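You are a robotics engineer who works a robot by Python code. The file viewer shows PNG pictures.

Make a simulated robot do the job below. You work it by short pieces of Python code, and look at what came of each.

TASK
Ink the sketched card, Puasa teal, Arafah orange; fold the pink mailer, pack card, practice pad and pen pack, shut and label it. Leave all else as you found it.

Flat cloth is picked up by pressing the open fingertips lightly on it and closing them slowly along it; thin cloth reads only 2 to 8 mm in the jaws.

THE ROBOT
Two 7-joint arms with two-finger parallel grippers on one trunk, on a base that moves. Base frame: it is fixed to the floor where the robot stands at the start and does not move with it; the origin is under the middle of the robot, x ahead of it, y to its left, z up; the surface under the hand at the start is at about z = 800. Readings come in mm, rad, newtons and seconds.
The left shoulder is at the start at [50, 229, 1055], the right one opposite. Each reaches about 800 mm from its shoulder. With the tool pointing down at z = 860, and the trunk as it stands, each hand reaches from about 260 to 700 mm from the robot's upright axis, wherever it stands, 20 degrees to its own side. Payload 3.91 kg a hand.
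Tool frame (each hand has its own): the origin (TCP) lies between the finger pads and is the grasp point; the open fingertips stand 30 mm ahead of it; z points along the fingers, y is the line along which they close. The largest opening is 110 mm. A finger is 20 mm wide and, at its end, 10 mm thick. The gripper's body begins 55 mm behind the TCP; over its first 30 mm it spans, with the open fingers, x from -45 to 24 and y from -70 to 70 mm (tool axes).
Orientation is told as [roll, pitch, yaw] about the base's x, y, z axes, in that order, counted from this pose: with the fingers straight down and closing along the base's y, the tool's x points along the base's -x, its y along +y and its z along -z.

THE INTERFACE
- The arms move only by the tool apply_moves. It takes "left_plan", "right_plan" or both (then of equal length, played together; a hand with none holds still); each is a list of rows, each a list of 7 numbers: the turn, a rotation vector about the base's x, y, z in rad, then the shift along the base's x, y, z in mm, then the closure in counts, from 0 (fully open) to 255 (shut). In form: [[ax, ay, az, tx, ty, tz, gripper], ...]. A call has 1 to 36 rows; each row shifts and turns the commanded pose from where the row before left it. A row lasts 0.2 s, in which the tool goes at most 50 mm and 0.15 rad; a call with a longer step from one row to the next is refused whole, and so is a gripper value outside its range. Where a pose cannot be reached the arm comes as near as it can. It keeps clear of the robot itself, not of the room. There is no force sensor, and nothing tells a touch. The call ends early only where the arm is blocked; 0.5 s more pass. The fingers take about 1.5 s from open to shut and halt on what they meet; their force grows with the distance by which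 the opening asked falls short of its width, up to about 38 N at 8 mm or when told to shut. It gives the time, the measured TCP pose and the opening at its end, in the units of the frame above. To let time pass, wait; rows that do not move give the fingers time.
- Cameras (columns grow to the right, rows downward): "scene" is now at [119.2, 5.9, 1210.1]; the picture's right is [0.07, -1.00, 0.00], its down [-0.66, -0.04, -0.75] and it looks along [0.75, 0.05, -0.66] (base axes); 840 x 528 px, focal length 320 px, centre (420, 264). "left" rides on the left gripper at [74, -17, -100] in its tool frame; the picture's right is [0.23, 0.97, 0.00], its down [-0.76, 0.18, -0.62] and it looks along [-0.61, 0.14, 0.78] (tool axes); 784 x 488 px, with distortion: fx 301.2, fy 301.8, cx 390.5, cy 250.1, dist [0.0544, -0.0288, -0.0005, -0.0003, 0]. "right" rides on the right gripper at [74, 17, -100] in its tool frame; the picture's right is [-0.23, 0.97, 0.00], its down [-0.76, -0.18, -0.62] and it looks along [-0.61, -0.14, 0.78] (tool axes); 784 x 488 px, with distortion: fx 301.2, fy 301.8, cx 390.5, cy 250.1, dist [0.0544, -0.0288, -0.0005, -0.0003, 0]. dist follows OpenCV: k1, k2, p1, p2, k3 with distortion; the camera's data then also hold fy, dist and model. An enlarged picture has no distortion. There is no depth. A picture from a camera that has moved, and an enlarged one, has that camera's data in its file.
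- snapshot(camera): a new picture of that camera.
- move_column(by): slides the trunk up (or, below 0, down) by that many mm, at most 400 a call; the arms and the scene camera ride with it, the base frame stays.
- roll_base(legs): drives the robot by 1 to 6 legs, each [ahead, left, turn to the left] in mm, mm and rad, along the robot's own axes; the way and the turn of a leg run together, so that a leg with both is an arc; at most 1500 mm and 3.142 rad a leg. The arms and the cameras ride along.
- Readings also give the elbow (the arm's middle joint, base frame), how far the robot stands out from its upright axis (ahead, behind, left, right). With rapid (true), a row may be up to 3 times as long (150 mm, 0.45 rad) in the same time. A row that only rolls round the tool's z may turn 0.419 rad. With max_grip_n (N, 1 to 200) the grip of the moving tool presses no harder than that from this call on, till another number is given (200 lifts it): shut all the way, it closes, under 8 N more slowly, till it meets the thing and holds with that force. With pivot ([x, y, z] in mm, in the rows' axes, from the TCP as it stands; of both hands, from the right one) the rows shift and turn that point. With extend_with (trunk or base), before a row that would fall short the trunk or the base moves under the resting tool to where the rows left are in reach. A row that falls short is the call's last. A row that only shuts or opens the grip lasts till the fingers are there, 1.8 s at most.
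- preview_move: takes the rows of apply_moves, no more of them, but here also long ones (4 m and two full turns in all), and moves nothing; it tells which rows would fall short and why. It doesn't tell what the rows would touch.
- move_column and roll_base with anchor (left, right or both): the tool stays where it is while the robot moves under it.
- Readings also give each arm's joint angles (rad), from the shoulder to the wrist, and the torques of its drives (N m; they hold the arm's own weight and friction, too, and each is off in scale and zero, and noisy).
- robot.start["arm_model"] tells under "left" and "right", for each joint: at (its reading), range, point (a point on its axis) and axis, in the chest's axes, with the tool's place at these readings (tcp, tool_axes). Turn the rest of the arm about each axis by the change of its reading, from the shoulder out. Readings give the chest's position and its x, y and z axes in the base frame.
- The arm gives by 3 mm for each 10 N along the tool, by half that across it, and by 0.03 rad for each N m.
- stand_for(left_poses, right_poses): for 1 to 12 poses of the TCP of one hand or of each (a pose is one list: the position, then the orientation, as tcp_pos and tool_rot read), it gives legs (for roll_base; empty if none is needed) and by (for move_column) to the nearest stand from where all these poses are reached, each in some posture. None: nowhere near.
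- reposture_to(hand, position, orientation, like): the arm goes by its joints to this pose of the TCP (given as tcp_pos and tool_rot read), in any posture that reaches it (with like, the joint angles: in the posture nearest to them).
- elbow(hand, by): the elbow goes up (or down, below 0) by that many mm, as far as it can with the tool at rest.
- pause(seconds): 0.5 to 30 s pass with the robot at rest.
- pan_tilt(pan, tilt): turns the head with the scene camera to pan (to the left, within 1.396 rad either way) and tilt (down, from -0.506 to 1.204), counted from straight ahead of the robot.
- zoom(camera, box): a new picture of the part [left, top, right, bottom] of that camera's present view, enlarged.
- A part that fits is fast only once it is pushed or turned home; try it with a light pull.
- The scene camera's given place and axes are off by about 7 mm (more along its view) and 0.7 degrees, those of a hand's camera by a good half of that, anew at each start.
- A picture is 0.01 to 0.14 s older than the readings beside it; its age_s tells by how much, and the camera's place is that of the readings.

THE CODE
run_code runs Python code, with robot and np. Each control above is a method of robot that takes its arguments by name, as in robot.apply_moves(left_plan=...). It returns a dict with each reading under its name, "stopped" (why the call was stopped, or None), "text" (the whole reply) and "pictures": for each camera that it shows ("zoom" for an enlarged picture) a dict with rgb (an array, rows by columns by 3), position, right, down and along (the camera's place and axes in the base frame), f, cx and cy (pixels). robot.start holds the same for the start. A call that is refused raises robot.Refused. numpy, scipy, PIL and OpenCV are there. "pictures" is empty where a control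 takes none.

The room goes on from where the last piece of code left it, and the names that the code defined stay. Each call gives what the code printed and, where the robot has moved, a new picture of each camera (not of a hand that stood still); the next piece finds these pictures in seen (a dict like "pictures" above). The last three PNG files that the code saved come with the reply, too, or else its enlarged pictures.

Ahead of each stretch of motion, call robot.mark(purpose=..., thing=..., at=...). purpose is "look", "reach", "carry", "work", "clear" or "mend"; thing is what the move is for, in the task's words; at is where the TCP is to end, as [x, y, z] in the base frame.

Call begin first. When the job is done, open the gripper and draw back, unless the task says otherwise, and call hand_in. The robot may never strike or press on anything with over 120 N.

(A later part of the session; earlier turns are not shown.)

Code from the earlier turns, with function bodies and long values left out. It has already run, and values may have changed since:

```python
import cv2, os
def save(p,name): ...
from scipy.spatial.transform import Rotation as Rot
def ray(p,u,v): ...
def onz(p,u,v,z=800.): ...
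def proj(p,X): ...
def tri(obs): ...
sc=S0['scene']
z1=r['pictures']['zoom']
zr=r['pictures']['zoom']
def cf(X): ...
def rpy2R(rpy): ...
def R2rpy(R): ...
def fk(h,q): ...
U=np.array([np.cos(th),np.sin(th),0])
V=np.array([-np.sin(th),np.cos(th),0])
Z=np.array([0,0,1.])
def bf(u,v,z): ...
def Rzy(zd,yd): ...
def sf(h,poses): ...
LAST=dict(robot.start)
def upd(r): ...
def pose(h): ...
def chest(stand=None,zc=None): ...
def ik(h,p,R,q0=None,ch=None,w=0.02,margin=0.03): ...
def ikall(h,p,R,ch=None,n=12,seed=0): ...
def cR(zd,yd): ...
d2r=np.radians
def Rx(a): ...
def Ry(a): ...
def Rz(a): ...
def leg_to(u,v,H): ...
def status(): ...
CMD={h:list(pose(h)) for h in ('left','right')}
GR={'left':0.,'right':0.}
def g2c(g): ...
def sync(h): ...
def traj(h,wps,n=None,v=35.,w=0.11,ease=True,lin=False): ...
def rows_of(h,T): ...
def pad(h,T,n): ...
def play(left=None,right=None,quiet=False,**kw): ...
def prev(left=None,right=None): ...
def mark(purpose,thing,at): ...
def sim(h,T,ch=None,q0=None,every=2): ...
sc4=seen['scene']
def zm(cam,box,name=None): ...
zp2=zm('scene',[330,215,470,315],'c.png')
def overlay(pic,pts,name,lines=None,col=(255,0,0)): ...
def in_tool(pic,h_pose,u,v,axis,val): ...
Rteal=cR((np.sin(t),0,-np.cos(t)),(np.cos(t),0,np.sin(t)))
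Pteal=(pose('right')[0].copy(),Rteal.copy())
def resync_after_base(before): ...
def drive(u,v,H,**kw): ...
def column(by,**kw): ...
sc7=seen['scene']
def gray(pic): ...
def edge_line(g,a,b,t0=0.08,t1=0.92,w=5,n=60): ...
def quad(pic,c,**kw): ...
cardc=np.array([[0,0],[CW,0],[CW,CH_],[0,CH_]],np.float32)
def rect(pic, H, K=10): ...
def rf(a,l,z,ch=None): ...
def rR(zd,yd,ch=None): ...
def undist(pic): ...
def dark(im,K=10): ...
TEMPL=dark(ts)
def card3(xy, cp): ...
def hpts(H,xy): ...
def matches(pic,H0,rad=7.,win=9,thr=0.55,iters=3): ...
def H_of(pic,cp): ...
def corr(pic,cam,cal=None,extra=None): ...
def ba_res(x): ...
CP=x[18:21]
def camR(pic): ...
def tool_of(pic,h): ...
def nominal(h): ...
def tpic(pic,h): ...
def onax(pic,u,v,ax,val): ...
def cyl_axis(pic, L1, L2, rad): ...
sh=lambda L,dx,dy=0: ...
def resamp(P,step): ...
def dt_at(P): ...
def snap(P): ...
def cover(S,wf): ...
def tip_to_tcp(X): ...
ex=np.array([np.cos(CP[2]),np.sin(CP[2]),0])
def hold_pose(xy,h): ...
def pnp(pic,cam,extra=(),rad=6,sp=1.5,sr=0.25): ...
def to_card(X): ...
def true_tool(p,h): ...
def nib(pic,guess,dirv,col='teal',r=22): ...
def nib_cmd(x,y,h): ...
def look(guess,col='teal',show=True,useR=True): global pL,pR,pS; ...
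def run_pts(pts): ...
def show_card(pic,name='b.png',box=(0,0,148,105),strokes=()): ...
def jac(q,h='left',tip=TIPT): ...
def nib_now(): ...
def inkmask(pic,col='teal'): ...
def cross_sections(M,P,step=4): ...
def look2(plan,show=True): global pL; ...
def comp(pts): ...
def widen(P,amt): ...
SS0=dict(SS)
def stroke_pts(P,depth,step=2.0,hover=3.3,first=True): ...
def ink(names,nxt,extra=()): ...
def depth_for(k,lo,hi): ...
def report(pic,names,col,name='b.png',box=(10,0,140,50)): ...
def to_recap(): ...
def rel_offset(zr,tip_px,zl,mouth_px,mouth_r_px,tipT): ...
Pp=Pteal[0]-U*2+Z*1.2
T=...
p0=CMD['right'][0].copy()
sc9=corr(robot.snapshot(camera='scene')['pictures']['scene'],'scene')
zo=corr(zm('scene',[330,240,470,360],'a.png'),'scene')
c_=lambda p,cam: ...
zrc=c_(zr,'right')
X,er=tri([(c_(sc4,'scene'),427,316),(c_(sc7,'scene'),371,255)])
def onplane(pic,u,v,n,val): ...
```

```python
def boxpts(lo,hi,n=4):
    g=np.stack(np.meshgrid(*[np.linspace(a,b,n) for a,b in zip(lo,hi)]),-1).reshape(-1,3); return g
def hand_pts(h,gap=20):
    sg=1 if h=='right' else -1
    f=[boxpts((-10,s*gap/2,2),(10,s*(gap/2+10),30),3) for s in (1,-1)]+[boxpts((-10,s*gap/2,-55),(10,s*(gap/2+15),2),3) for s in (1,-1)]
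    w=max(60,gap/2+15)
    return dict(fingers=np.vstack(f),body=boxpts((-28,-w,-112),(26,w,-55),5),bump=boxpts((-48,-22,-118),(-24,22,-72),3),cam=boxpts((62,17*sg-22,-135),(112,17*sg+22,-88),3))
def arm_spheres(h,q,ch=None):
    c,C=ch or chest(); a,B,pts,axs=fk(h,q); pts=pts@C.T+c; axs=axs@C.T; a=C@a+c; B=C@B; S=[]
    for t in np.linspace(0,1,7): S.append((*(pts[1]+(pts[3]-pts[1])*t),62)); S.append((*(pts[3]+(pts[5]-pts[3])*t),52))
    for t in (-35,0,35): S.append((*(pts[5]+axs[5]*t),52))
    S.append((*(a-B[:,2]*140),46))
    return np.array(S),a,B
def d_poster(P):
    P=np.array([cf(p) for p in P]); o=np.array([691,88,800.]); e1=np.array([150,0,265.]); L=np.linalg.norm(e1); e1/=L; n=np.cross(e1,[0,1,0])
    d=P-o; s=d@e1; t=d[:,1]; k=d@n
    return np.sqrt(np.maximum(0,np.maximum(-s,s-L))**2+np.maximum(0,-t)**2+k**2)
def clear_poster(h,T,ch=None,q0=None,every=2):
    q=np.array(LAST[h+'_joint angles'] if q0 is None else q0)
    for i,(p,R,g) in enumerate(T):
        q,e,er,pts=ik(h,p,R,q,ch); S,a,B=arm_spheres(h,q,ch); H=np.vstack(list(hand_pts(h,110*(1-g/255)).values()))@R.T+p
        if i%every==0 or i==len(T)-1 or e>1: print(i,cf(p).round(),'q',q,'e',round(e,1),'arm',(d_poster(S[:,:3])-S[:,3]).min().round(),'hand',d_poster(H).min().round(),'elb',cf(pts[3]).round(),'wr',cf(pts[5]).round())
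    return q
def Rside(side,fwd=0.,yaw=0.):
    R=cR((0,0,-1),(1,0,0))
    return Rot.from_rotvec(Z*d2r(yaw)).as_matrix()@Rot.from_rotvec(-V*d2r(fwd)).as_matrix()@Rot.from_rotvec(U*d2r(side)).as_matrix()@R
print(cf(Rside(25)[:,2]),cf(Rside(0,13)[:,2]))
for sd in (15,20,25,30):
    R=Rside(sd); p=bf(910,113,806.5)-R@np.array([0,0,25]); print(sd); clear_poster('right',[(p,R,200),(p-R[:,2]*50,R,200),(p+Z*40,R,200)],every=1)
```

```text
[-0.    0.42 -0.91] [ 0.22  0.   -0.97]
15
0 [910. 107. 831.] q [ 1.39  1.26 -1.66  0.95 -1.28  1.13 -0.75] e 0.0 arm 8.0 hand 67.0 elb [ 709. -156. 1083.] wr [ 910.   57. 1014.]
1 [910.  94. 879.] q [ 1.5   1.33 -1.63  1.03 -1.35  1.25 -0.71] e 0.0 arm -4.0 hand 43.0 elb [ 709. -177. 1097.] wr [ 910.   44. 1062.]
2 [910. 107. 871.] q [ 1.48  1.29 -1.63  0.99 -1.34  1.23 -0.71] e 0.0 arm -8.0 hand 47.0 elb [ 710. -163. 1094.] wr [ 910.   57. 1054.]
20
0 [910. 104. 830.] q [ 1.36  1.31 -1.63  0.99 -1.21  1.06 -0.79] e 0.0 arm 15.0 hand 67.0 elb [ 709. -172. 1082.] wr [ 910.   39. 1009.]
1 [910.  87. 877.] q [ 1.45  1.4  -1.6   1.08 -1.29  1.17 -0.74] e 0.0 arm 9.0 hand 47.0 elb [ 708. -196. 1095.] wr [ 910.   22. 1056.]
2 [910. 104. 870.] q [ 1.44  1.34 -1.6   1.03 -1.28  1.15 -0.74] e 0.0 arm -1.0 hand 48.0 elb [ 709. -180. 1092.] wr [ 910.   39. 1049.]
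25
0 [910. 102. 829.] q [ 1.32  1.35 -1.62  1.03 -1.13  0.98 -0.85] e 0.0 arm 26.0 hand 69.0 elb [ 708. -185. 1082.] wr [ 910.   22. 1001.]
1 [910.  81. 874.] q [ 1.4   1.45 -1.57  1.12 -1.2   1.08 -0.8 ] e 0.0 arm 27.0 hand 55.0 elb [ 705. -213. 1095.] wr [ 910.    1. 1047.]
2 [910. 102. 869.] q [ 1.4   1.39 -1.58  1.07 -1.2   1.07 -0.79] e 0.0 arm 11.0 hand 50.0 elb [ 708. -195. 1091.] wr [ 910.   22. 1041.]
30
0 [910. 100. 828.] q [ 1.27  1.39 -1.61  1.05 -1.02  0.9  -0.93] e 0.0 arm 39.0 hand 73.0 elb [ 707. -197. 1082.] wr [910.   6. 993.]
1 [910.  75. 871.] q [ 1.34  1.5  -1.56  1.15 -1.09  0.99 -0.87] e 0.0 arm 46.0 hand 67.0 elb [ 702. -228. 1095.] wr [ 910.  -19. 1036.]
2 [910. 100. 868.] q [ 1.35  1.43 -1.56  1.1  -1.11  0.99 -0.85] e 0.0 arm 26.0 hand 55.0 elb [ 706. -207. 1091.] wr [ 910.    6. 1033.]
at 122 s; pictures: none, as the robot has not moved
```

```python
Ror=Rside(25); por=bf(910,113,806.5)-Ror@np.array([0,0,25])
p0=CMD['right'][0].copy()
T=traj('right',[(p0+Z*30,Rteal,21),(p0+Z*100-U*22,Rteal,26),(bf(945,-90,950),Rside(12,6),32),(por-Ror[:,2]*85,Ror,32)],v=36)
clear_poster('right',T,every=3); prev(right=T)
mark('reach','orange pen',por); r=play(right=T)
zo1=zm('right',[230,0,600,260],'a.png')
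```

```text
0 [1026. -214.  851.] q [ 1.23  1.61 -1.64  0.67 -1.29  1.1  -1.32] e 0.0 arm 249.0 hand 256.0 elb [ 692. -261. 1101.] wr [ 982. -214. 1036.]
3 [ 998. -211.  938.] q [ 1.31  1.79 -1.35  0.95 -1.56  1.36 -1.18] e 0.0 arm 243.0 hand 226.0 elb [ 671. -308. 1121.] wr [ 957. -215. 1123.]
6 [ 952. -111.  950.] q [ 1.35  1.76 -1.31  1.17 -1.47  1.42 -0.96] e 0.0 arm 175.0 hand 140.0 elb [ 674. -303. 1119.] wr [ 929. -145. 1135.]
9 [924. -15. 938.] q [ 1.35  1.65 -1.33  1.23 -1.37  1.33 -0.81] e 0.0 arm 106.0 hand 76.0 elb [ 688. -273. 1111.] wr [ 914.  -74. 1118.]
12 [910.  67. 906.] q [ 1.31  1.5  -1.37  1.17 -1.26  1.18 -0.77] e 0.0 arm 42.0 hand 54.0 elb [ 702. -230. 1098.] wr [ 910.  -14. 1078.]
every row is in reach
right uvz [911.71  64.68 905.  ] err [ 1.71 -1.84 -1.19] rot err(deg) [-0.13 -0.1   0.22] gap 31.6 q [ 1.36  1.5  -1.44  1.16 -1.25  1.17 -0.79] elb [ 701. -228. 1104.]
at 125 s; pictures: scene, right, a.png
```

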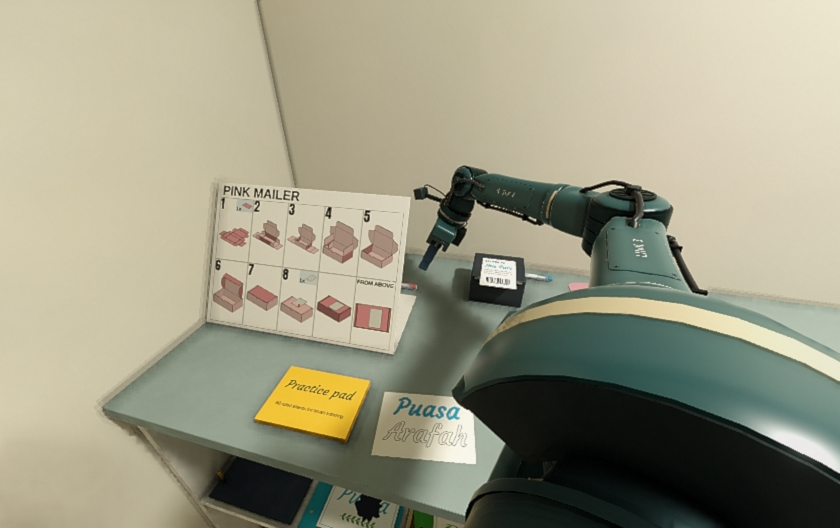

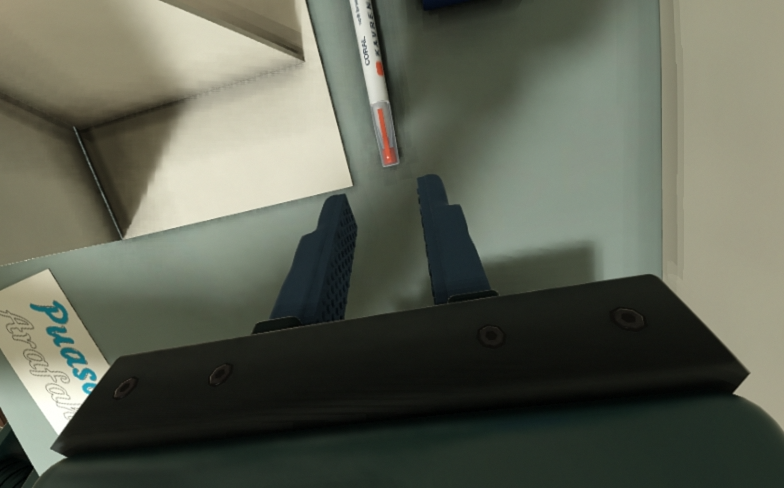

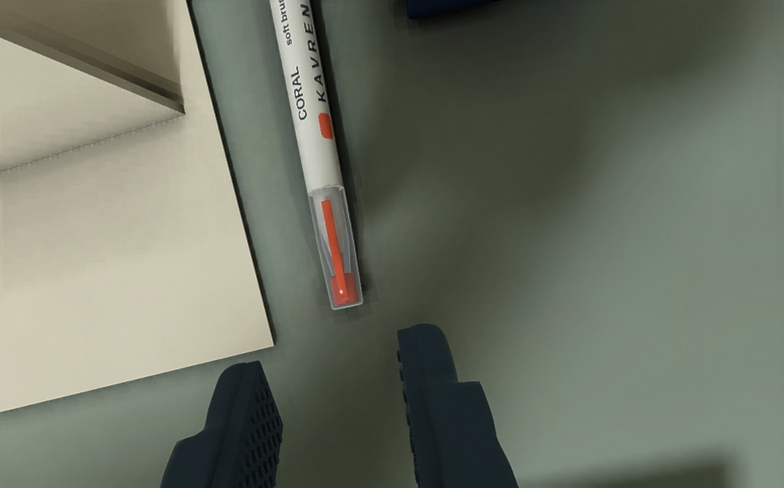

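```python
zc_=corr(zo1,'right'); rc10=seen['right']; hp10=pose('right')
a=onz(zc_,325,190,806.5); b_=onz(zc_,290,10,806.5); c=onz(zc_,347,305,806.5); print(cf(a),cf(b_),cf(c))
print('plate',cf(onz(zc_,274,346,803)),cf(onz(zc_,187,0,803)),'pack',cf(onz(zc_,409,19)),cf(onz(zc_,500,0)),'wall',cf(onz(corr(rc10,'right'),662,150)))
yawp=np.degrees(np.arctan2(-(b_-c)@U,(b_-c)@V)); print('yaw',yawp)
pt,Rt=tool_of(zo1,'right'); print('cam-cmd',cf(pt-CMD['right'][0]))
print('finger mid',onax(tpic(zo1,'right'),259,361,2,30),onax(tpic(zo1,'right'),398,330,2,30))
```

```text
[911.14 136.14 806.5 ] [911.4 190.4 806.5] [910.84  97.68 806.5 ]
plate [880.93  89.13 803.  ] [878.5  203.25 803.  ] pack [948.32 181.5  800.  ] [977.32 179.6  800.  ] wall [1080.15   69.82  800.  ]
yaw -0.3493664345438616
cam-cmd [ 1.88 -3.04 -1.8 ]
finger mid [ 10.68 -17.91  30.  ] [11.01 15.75 30.  ]
at 125 s; pictures: none, as the robot has not moved
```

```python
por=bf(910.3,106+2.4,831.8)
T=traj('right',[(por-Ror[:,2]*30,Ror,26),(por,Ror,24)],v=22)
clear_poster('right',T,every=2); r=play(right=T)
zo2=zm('right',[290,110,490,250],'a.png')
```

```text
0 [910.  73. 897.] q [ 1.35  1.49 -1.44  1.15 -1.24  1.15 -0.78] e 0.0 arm 35.0 hand 52.0 elb [ 702. -223. 1098.] wr [ 910.   -8. 1070.]
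2 [910.  95. 861.] q [ 1.28  1.4  -1.48  1.08 -1.21  1.06 -0.8 ] e 0.0 arm 19.0 hand 56.0 elb [ 706. -199. 1088.] wr [ 910.   14. 1033.]
4 [910. 108. 832.] q [ 1.23  1.34 -1.49  1.01 -1.17  1.   -0.84] e 0.0 arm 22.0 hand 68.0 elb [ 707. -181. 1077.] wr [ 910.   28. 1004.]
right uvz [909.65 107.11 831.9 ] err [-0.65 -1.29  0.1 ] rot err(deg) [-0.08  0.05 -0.11] gap 24.4 q [ 1.28  1.34 -1.57  1.01 -1.15  0.99 -0.84] elb [ 709. -185. 1083.]
at 126 s; pictures: scene, right, a.png
```

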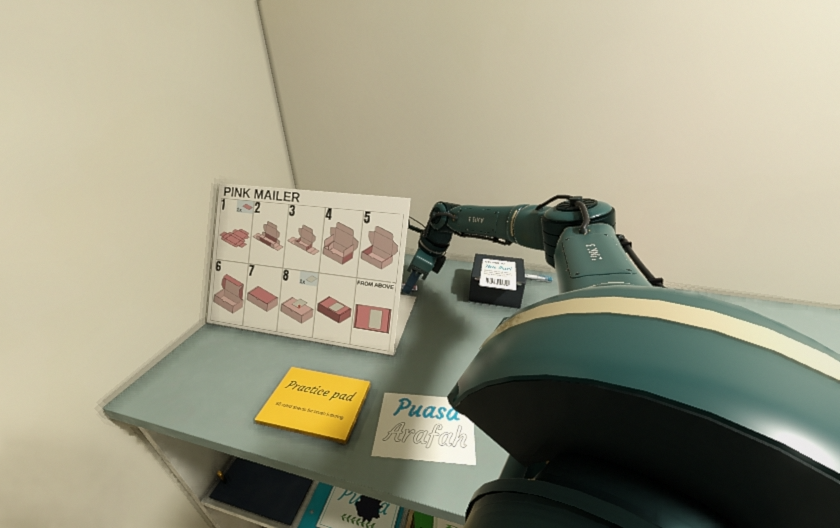

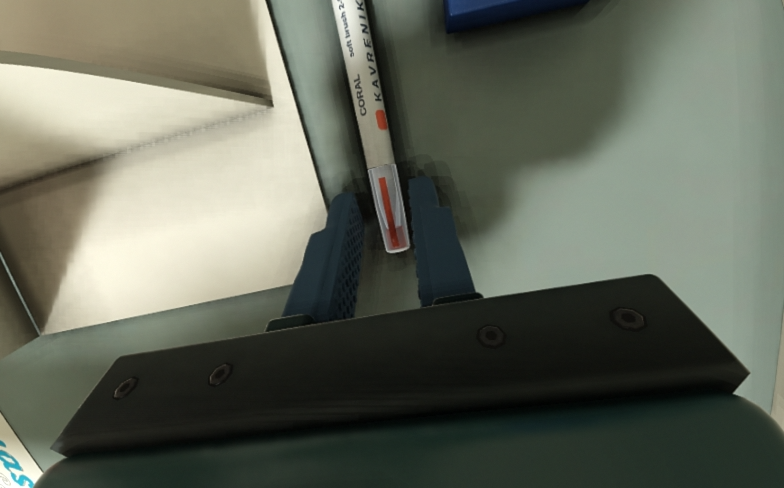

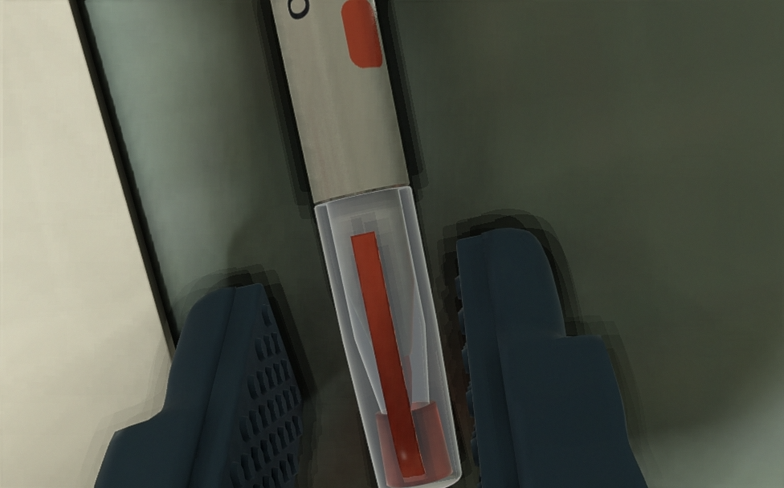

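```python
p1=por-Z*1.2+U*0.5
r=play(right=[(p1,Ror,GR['right']),(p1,Ror,255.)],max_grip_n=30)
zo3=zm('right',[290,110,490,250],'a.png'); Por=(pose('right')[0].copy(),Ror.copy()); rc11=seen['right']
```

```text
right uvz [910.09 107.36 831.9 ] err [-0.71 -1.04  1.3 ] rot err(deg) [-0.08 -0.05 -0.16] gap 11.6 q [ 1.28  1.34 -1.57  1.01 -1.15  0.98 -0.84] elb [ 711. -181. 1084.]
at 127 s; pictures: scene, right, a.png
```

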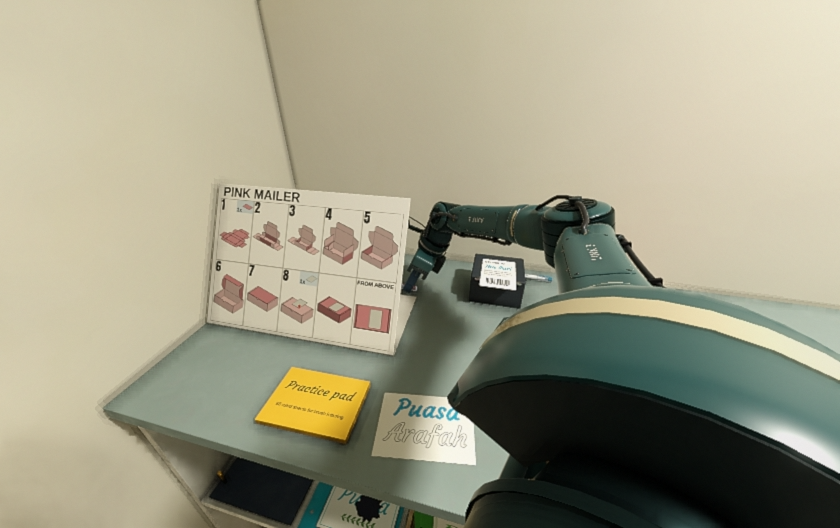

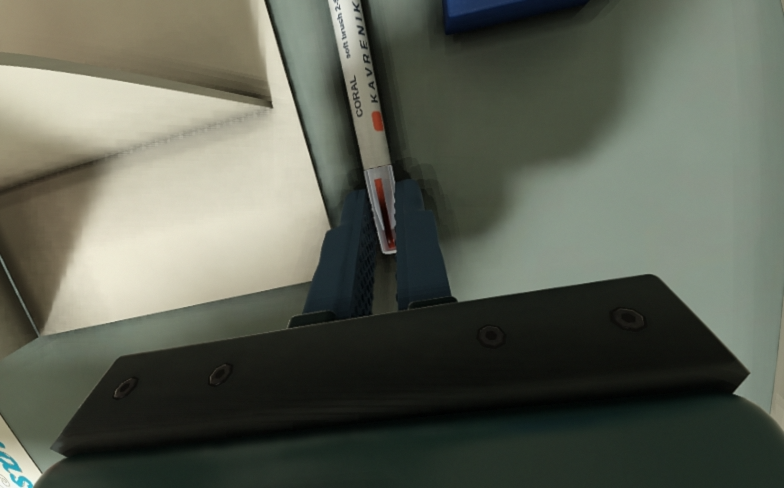

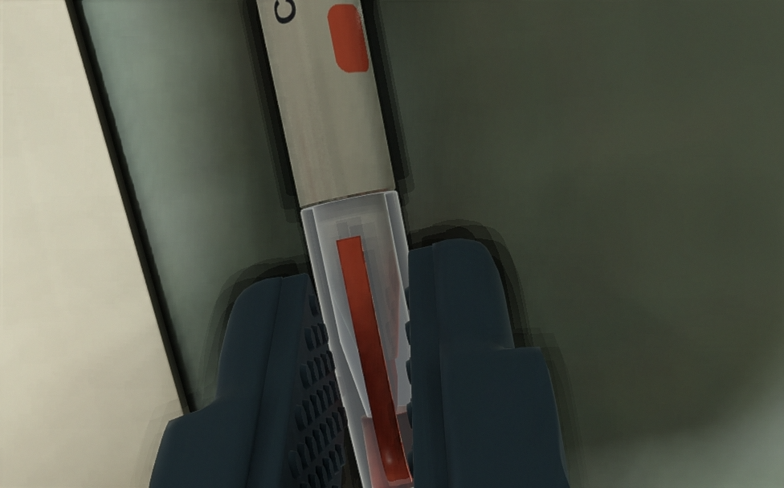

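```python
MOUTH=np.array([15.3,0,35.1]); PDIR=np.array([np.cos(d2r(25)),0,np.sin(d2r(25))])
p0=CMD['right'][0].copy()
T=traj('right',[(p0-Ror[:,2]*25,None,None),(p0-Ror[:,2]*105,None,None),(bf(895,-90,955),None,None),(bf(775,-200,955),None,None)],v=34)
clear_poster('right',T,every=3); print([int(d_poster([p+R@(MOUTH+110*PDIR)])[0]) for p,R,g in T]); prev(right=T)
mark('carry','orange pen',T[-1][0]); r=play(right=T)
zo4=zm('right',[290,110,490,250],'a.png')
```

```text
0 [911. 101. 845.] q [ 1.31  1.37 -1.56  1.05 -1.17  1.02 -0.83] e 0.0 arm 21.0 hand 62.0 elb [ 708. -190. 1086.] wr [ 911.   21. 1018.]
3 [910.  58. 929.] q [ 1.45  1.53 -1.47  1.19 -1.27  1.23 -0.76] e 0.0 arm 57.0 hand 53.0 elb [ 700. -237. 1105.] wr [ 910.  -22. 1101.]
6 [901. -40. 952.] q [ 1.48  1.8  -1.45  1.34 -1.23  1.31 -0.85] e 0.0 arm 148.0 hand 85.0 elb [ 669. -311. 1114.] wr [ 901. -120. 1124.]
9 [ 878. -128.  955.] q [ 1.5   2.03 -1.48  1.46 -1.19  1.35 -0.97] e 0.0 arm 229.0 hand 156.0 elb [ 625. -370. 1117.] wr [ 878. -209. 1127.]
12 [ 792. -191.  955.] q [ 1.52  2.38 -1.5   1.8  -1.17  1.34 -0.97] e 0.0 arm 296.0 hand 216.0 elb [ 539. -433. 1119.] wr [ 792. -272. 1127.]
13 [ 775. -200.  955.] q [ 1.53  2.44 -1.5   1.86 -1.17  1.34 -0.97] e 0.0 arm 307.0 hand 226.0 elb [ 522. -442. 1118.] wr [ 775. -280. 1127.]
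[181, 165, 149, 139, 133, 126, 120, 117, 122, 125, 127, 132, 142, 149]
every row is in reach
right uvz [ 776.27 -199.8   953.3 ] err [ 1.27  0.2  -1.7 ] rot err(deg) [-0.08 -0.05 -0.04] gap 11.5 q [ 1.56  2.43 -1.51  1.86 -1.19  1.36 -0.96] elb [ 525. -442. 1107.]
at 131 s; pictures: scene, right, a.png
```

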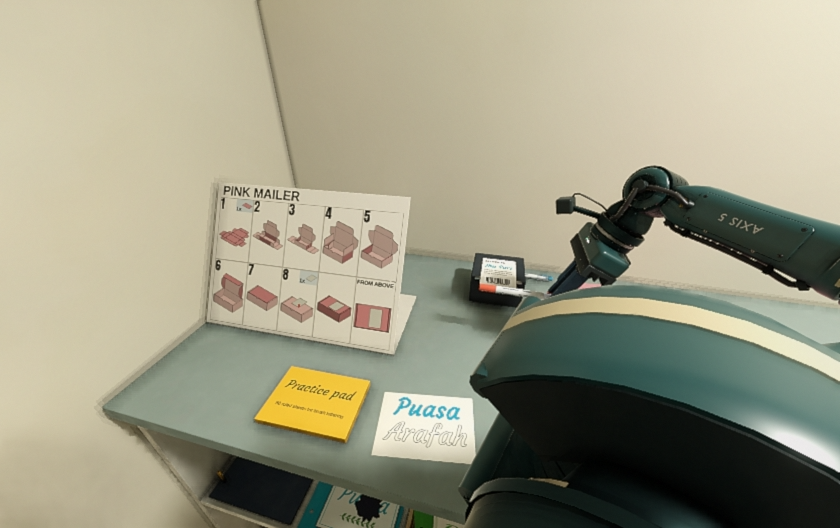

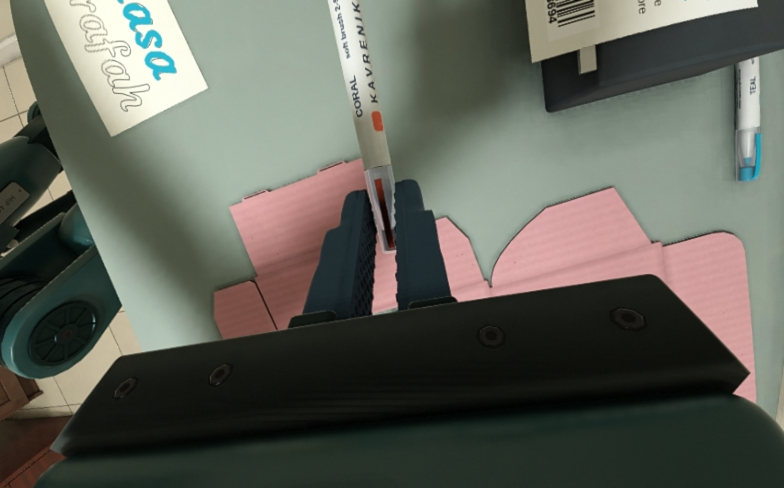

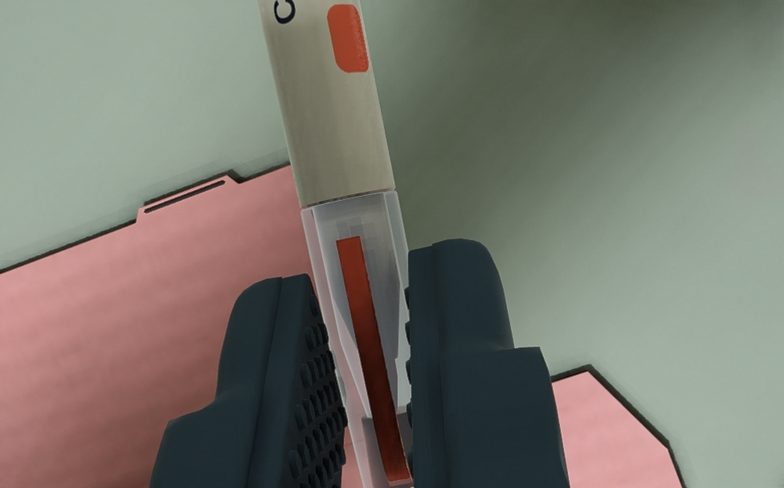

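```python
drive(137,-110,10.5,anchor='right'); upd(robot.pan_tilt(pan=0.0,tilt=0.8)); sync('right'); sync('left'); status()
pl,Rl=CMD['left']; e=-Rl[:,2]
a2=d2r(15); Rh_r=rR((0,np.cos(a2),-np.sin(a2)),(1,0,0)); print(np.degrees(np.arccos((Rh_r@PDIR)@e)))
Rh_r=Rot.align_vectors([e],[Rh_r@PDIR])[0].as_matrix()@Rh_r
mouthW=pl-e*(56+109); Ph_r=mouthW-Rh_r@MOUTH; print(cf(Ph_r))
TR=traj('right',[(Ph_r-e*14+rf(30,0,0)-rf(0,0,0),Rh_r,None),(Ph_r,Rh_r,None)],n=13)
print([(Rl.T@(p+R@(MOUTH+109*PDIR)-pl)).round() for p,R,g in TR]); prev(right=TR)
```

```text
t 141.1 stop None stand [ 136.14 -108.56] 9.2 chest z 1106.7
left uvz [ 558.71    9.26 1032.5 ] z [ 0.11 -0.65 -0.76] y [-0.12  0.75 -0.65] gap 30.0 q [ 1.23  0.64 -0.91  1.87  1.73 -1.42  1.16] elb [ 366.32  333.77 1033.3 ]
right uvz [ 773.53 -212.77  954.2 ] z [ 0.    0.42 -0.91] y [ 1.   -0.01 -0.  ] gap 11.5 q [ 1.55  0.6  -1.46  1.02 -1.27  1.41 -0.99] elb [ 516.13 -442.36 1104.  ]
0.8599570562691815
[ 582.32 -134.69  902.56]
[array([-196.,  -15.,  153.]), array([-188.,   -3.,  148.]), array([-176.,    5.,  141.]), array([-164.,   11.,  133.]), array([-149.,   15.,  124.]), array([-133.,   17.,  114.]), array([-115.,   17.,  105.]), array([-96.,  15.,  96.]), array([-77.,  12.,  87.]), array([-56.,   7.,  79.]), array([-35.,   1.,  71.]), array([-12.,   1.,  63.]), array([ 0., -0., 56.])]
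every row is in reach
at 141 s; pictures: scene, right, left
```

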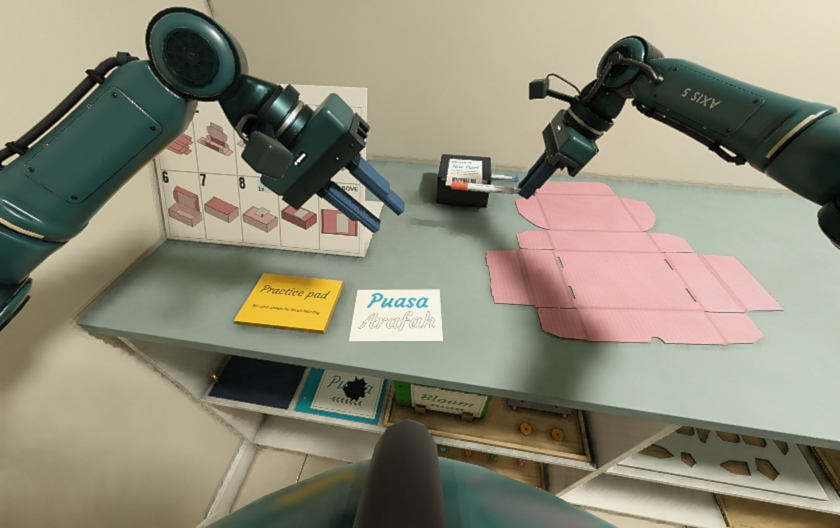

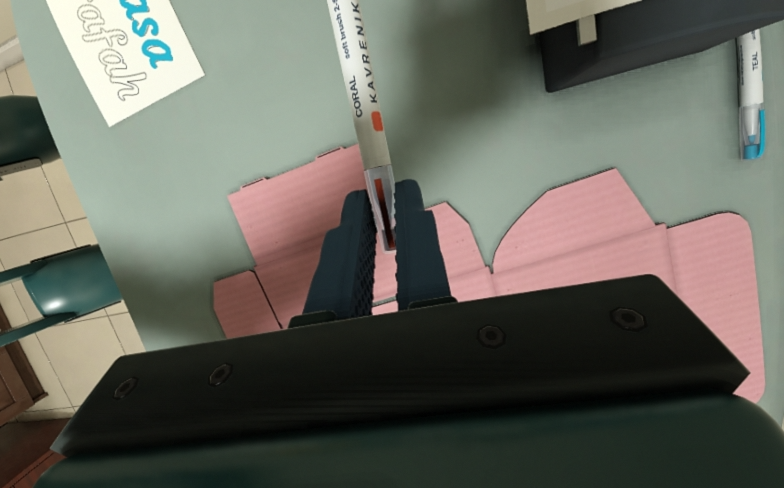

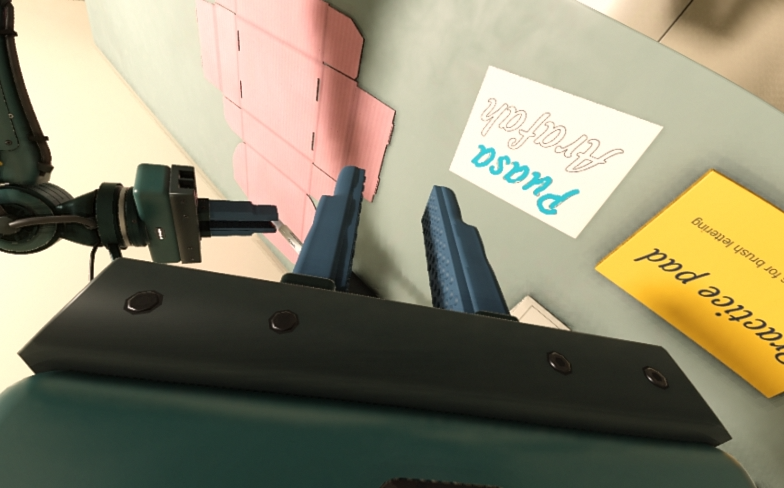

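```python
sc12=seen['scene']; lc12=seen['left']; rc12=seen['right']
zmL=zm('left',[180,0,440,220]); zmR=zm('right',[190,120,480,330])
mark('reach','orange pen barrel',Ph_r); r=play(right=TR)
zh_s=zm('scene',[350,170,570,320],'a.png'); zh_l=zm('left',[280,100,500,260],'b.png'); save(zmL,'c.png')
```

```text
right uvz [ 582.7  -134.23  901.1 ] err [ 0.38  0.46 -1.46] rot err(deg) [-0.03  0.12 -0.09] gap 11.5 q [ 0.84  0.94 -1.11  1.77 -0.74  0.83 -1.41] elb [ 416. -541.  982.]
at 144 s; pictures: scene, right, a.png, b.png, c.png
```

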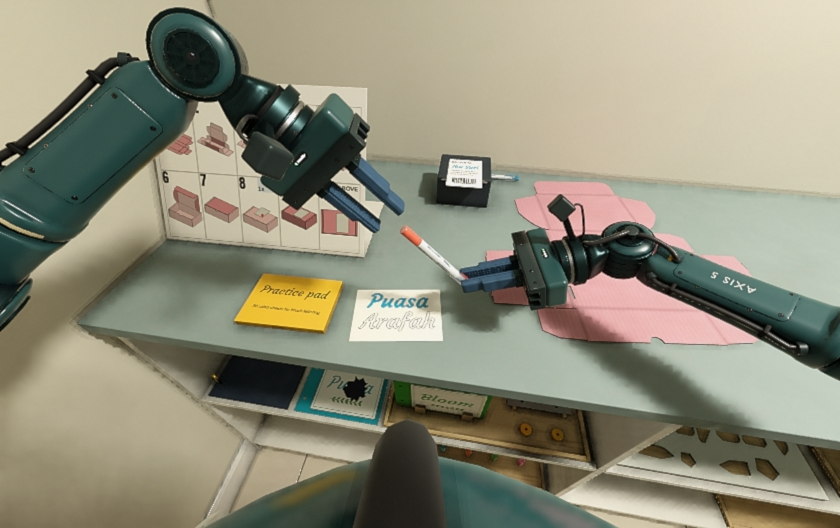

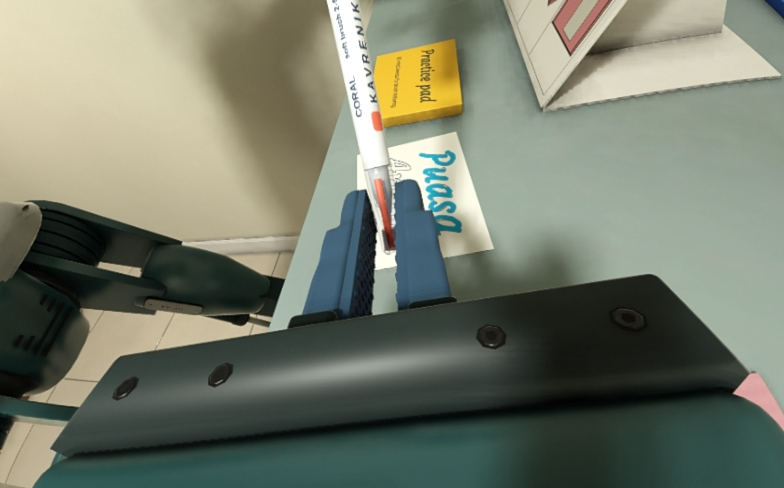

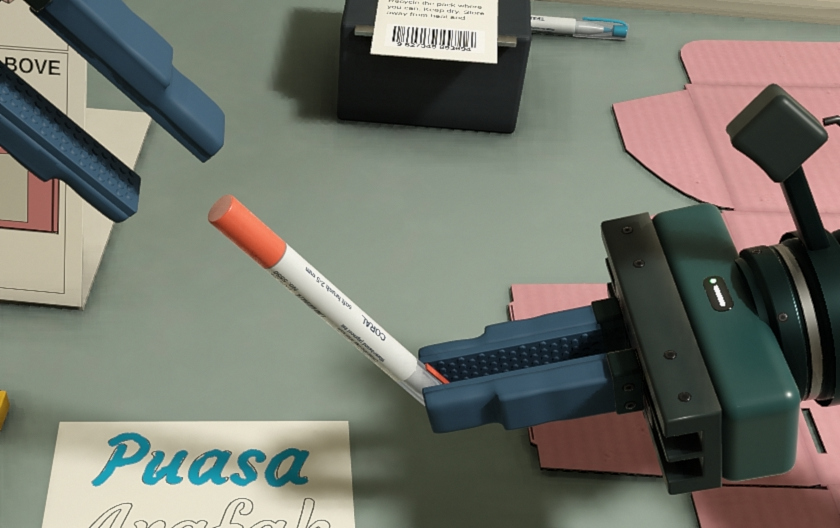

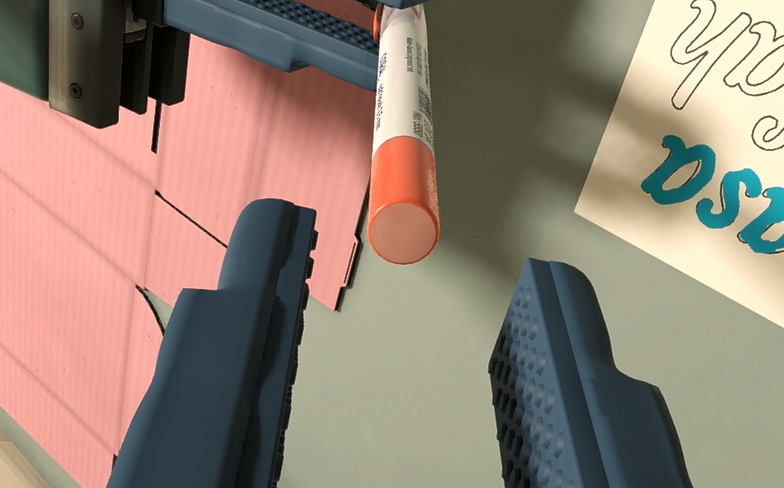

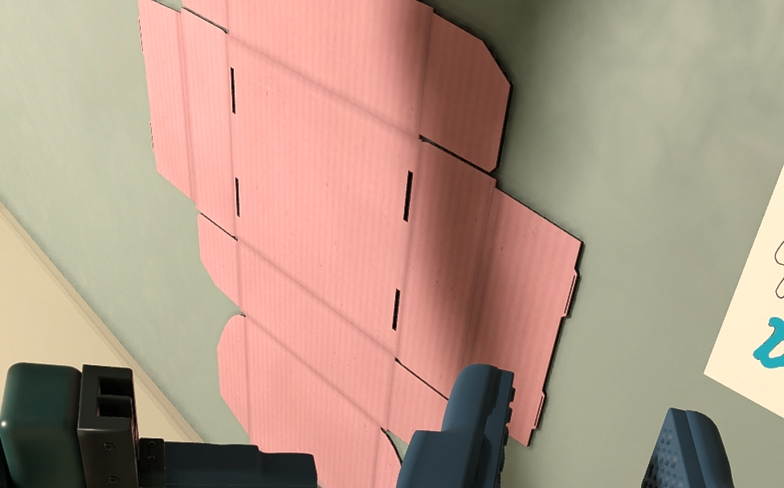

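```python
pl,Rl=CMD['left']; Rh_l=Rl@Rx(0.3)
Pl=pl+Rl@np.array([-2.8,0.3,92])
T=traj('left',[(pl+Rl@np.array([-2.8,0.3,25]),Rh_l,26),(Pl,Rh_l,20)],v=25)
mark('reach','orange pen barrel',Pl); r=play(left=T)
zh_s2=zm('scene',[380,190,540,310],'a.png'); zh_l2=zm('left',[290,90,490,300],'b.png')
```

```text
left uvz [569.21 -49.57 961.3 ] err [-2.   -0.13 -1.42] rot err(deg) [-0.07  0.16  0.  ] gap 20.4 q [ 1.14  0.51 -1.03  1.84  1.54 -1.29  1.18] elb [382. 297. 999.]
at 146 s; pictures: scene, left, a.png, b.png
```

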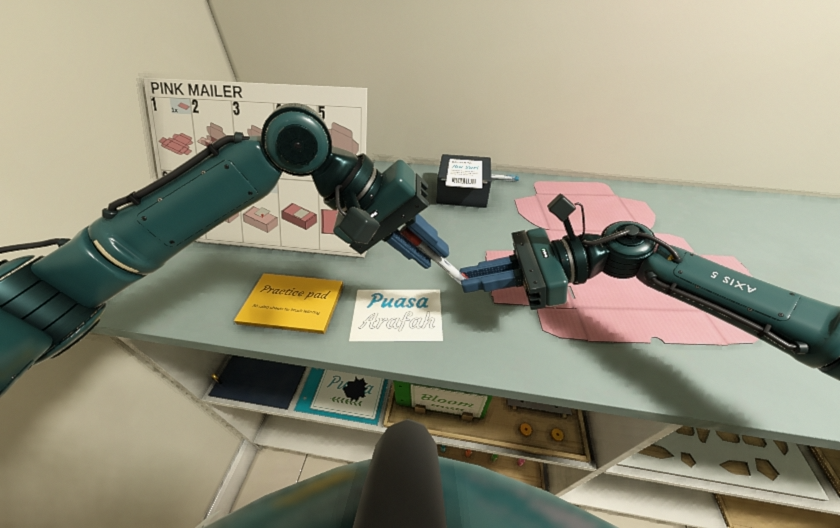

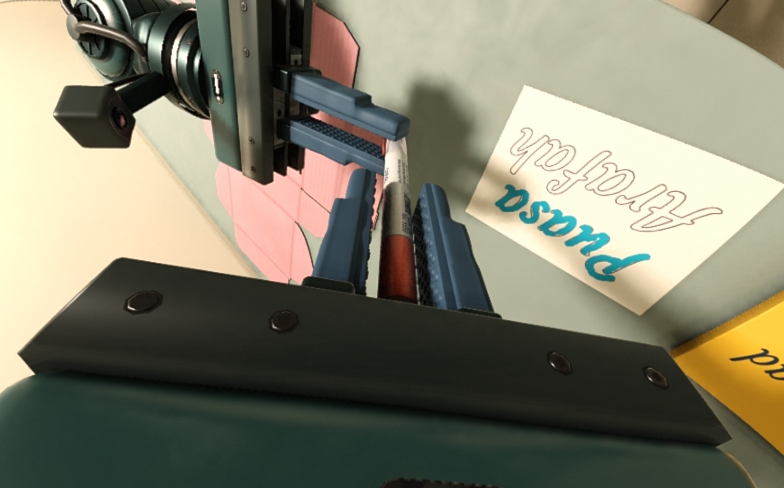

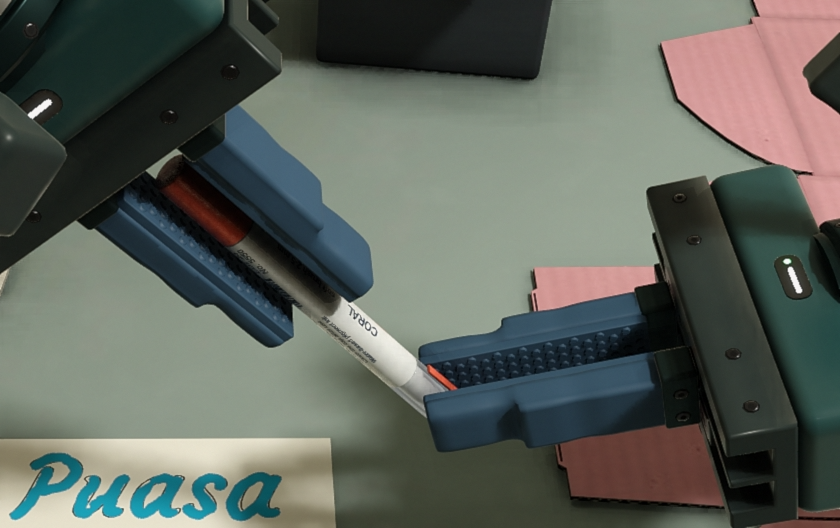

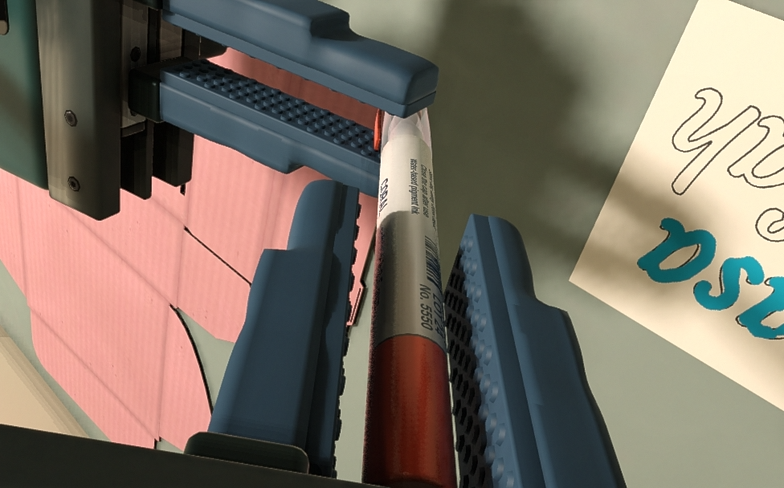

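```python
Rh_l2=Rh_l@Rx(-0.6); Pl2=CMD['left'][0]+Rh_l@np.array([0,0.7,0])
r=play(left=[(Pl2,Rh_l2,GR['left']),(Pl2,Rh_l2,255.)],max_grip_n=30)
capped={'L':(Pl2.copy(),Rh_l2.copy()),'R':(CMD['right'][0].copy(),CMD['right'][1].copy())}
zh_r3=zm('right',[320,120,450,250])
ax=Rh_l2[:,2]
T=[(Pl2-ax*d,Rh_l2,255.) for d in (2,5,9,15,24,34,42)]
mark('work','orange pen cap',Pl2-ax*42); r=play(left=T)
zh_s4=zm('scene',[400,215,540,303],'a.png'); zh_l4=zm('left',[330,100,470,190],'b.png'); zh_r4=zm('right',[320,120,450,250],'c.png')
```

```text
left uvz [570.61 -49.64 963.1 ] err [-0.51 -0.71  0.84] rot err(deg) [-0.36 -0.    0.11] gap 11.8 q [ 1.14  0.51 -1.03  1.83  1.54 -1.29  1.18] elb [382. 297. 999.]
left uvz [566.29 -21.34 992.6 ] err [-0.4   0.65 -1.57] rot err(deg) [-0.04  0.17  0.11] gap 11.8 q [ 1.18  0.57 -0.98  1.85  1.62 -1.36  1.17] elb [ 376.  318. 1016.]
at 149 s; pictures: scene, left, a.png, b.png, c.png
```

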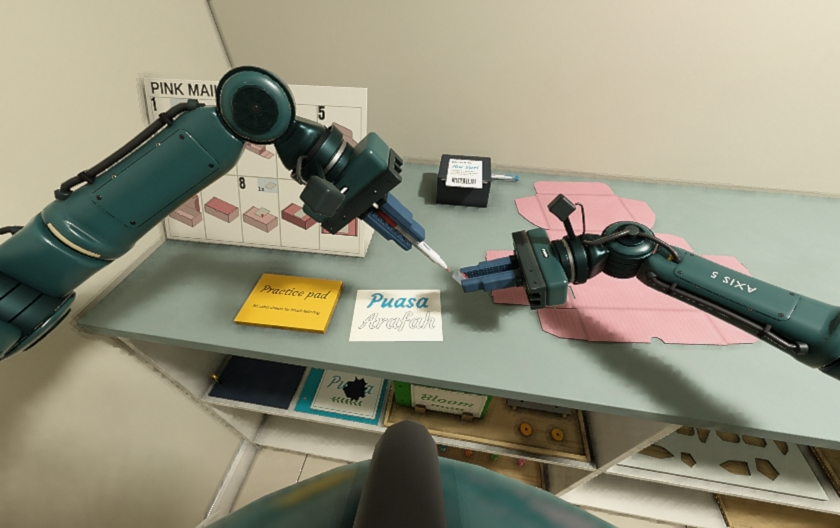

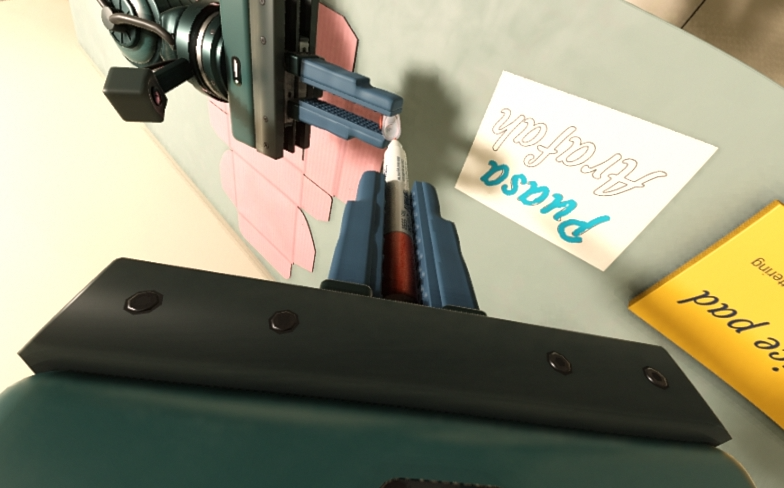

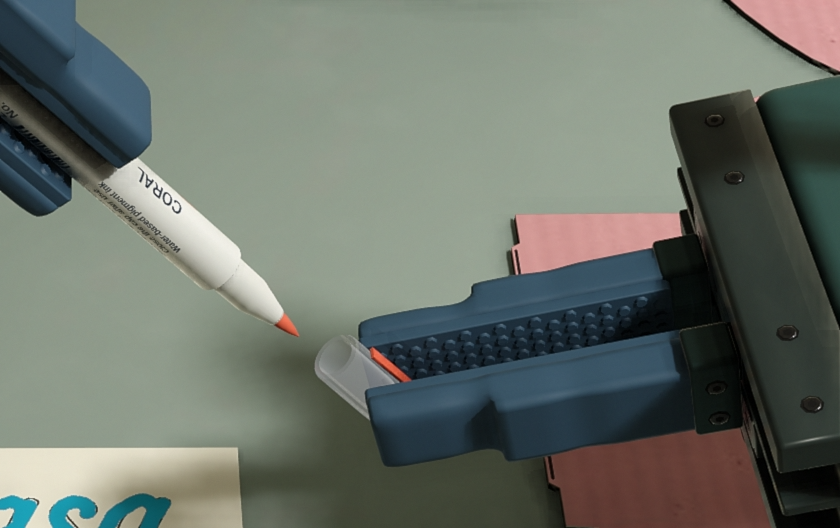

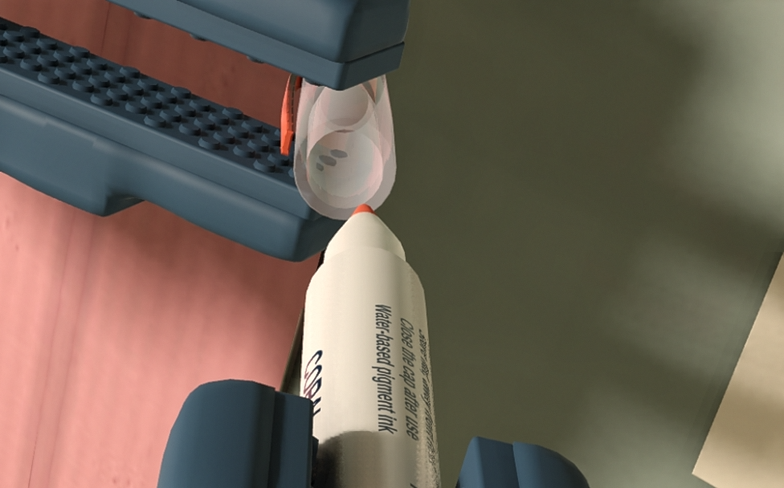

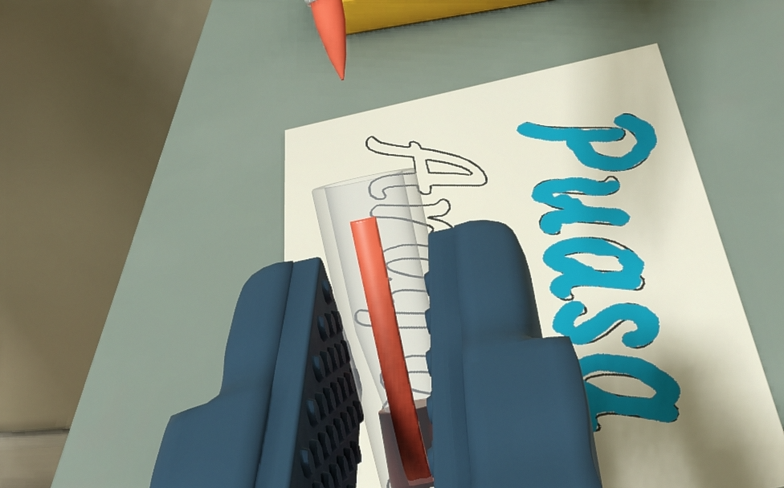

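```python
def dark(im,K=10):
    g=im[...,0].astype(np.float32)
    cl=cv2.morphologyEx(g,cv2.MORPH_CLOSE,np.ones((91,91),np.uint8))
    return (cl-g)/np.maximum(cl,30)
zs=zm('scene',[326,272,466,360]); cs2=quad(zs,proj(corr(zs,'scene'),card3(cardc,CP)),w=9)
print('card now',[to_card(onz(corr(zs,'scene'),*c,800.3))[:2] for c in cs2])
ts2=rect(zs,cv2.getPerspectiveTransform(cardc,cs2.astype(np.float32))); TEMPL0=TEMPL
TEMPL=dark(ts2); TEMPL[:20]=0;TEMPL[-20:]=0;TEMPL[:,:20]=0;TEMPL[:,-20:]=0
print('template shift',cv2.phaseCorrelate(TEMPL0[450:950].astype(np.float64),TEMPL[450:950].astype(np.float64)))
TIP=np.array([3.2,-0.9,101.5]); Rw=rR((0,0,-1),(0,1,0))
b=d2r(52); Rhold=Rzy(-ex*np.sin(b)-Z*np.cos(b),-ex*np.cos(b)+Z*np.sin(b))
SS={k:widen(SS0[k],0.2 if k.endswith('b') else 0.1) for k in SS0}
Pw=tip_to_tcp(card3(SS['A1'][0],CP)[0]+Z*7)
TL=traj('left',[(CMD['left'][0]-ax*12,None,None),(Pw+Z*35,Rw,None),(Pw,Rw,None)],n=12)
TR=pad('right',[],3)+traj('right',[(hold_pose((142,15),35),Rhold,None),(hold_pose((142,15),5),Rhold,None)],n=15,w=0.15)
TL=pad('left',TL,18)
def hand_dist(pl,Rl,pr,Rr,gl=12,gr=12):
    A=np.vstack(list(hand_pts('left',gl).values())+[np.linspace([3,0,30],[3,0,102],8)])@Rl.T+pl; B=np.vstack(list(hand_pts('right',gr).values()))@Rr.T+pr
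    return np.linalg.norm(A[:,None]-B[None],axis=2).min(),B[:,2].min()
print([np.round(hand_dist(q,S,p,R)) for (p,R,g),(q,S,gl) in zip(TR,TL)])
print([hand_dist(tip_to_tcp(card3(xy,CP)[0]),Rw,hold_pose((142,15),0),Rhold) for xy in ((127,50),(134,64),(134,79))])
print(max(np.linalg.norm(r[:3]) for r in rows_of('right',TR))); prev(left=TL,right=TR)
```

```text
card now [array([-0.29,  0.98]), array([147.63,   0.26]), array([148.14, 105.2 ]), array([  0.18, 105.9 ])]
template shift ((-0.012349477032785217, -0.0018727495624943913), 1.0446401827058682)
[array([ 33., 876.]), array([ 42., 876.]), array([ 53., 876.]), array([ 62., 876.]), array([ 69., 876.]), array([ 77., 877.]), array([ 85., 875.]), array([ 89., 871.]), array([ 84., 868.]), array([ 81., 865.]), array([ 76., 862.]), array([ 71., 858.]), array([ 70., 853.]), array([ 68., 848.]), array([ 66., 843.]), array([ 65., 838.]), array([ 70., 823.]), array([ 79., 805.])]
[(np.float64(20.243469722777924), np.float64(800.3)), (np.float64(17.55555230452397), np.float64(800.3)), (np.float64(18.091146645009136), np.float64(800.3))]
0.12373254218660809
every row is in reach
at 149 s; pictures: scene, 318_zoom.png
```

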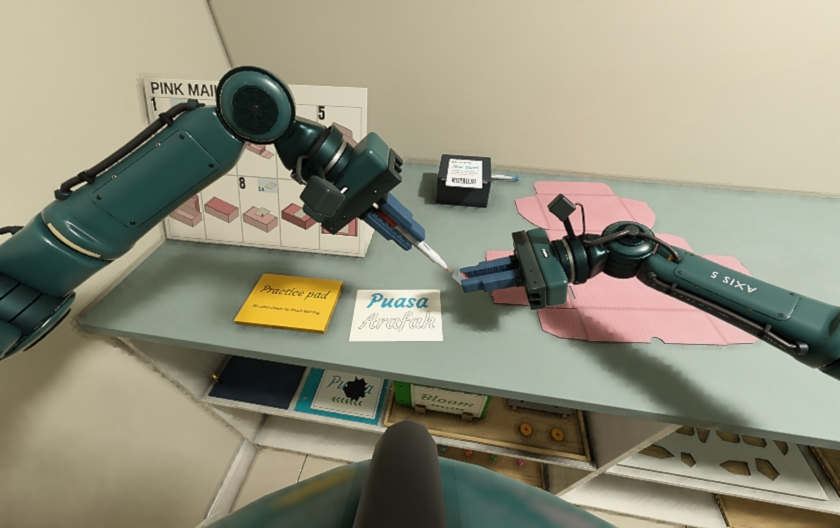

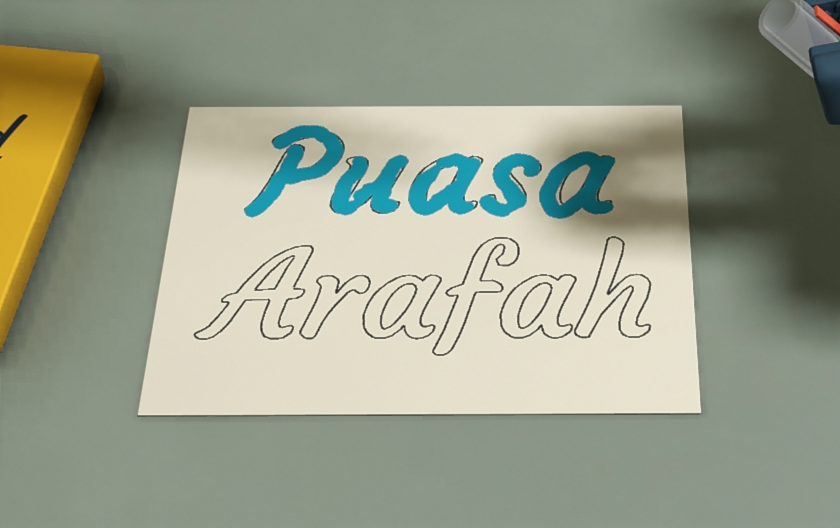

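```python
mark('reach','card',Pw); r=play(left=TL,right=TR)
za=zm('left',[250,40,480,220],'a.png'); zb=zm('right',[330,40,560,250],'b.png'); zs_=zm('scene',[326,272,466,360],'c.png')
```

```text
left uvz [565.97  28.14 907.3 ] err [-0.69  0.57 -1.5 ] rot err(deg) [-0.27  0.25  0.17] gap 11.8 q [ 1.4   0.45 -1.39  1.72  1.44 -1.69  1.25] elb [ 410.  285. 1062.]
right uvz [619.09 -82.63 835.5 ] err [-0.16  0.52 -0.88] rot err(deg) [ 0.11  0.19 -0.08] gap 11.5 q [ 0.93  0.66 -1.14  1.58 -1.34  0.96 -2.56] elb [ 460. -470.  960.]
at 153 s; pictures: scene, right, left, a.png, b.png, c.png
```

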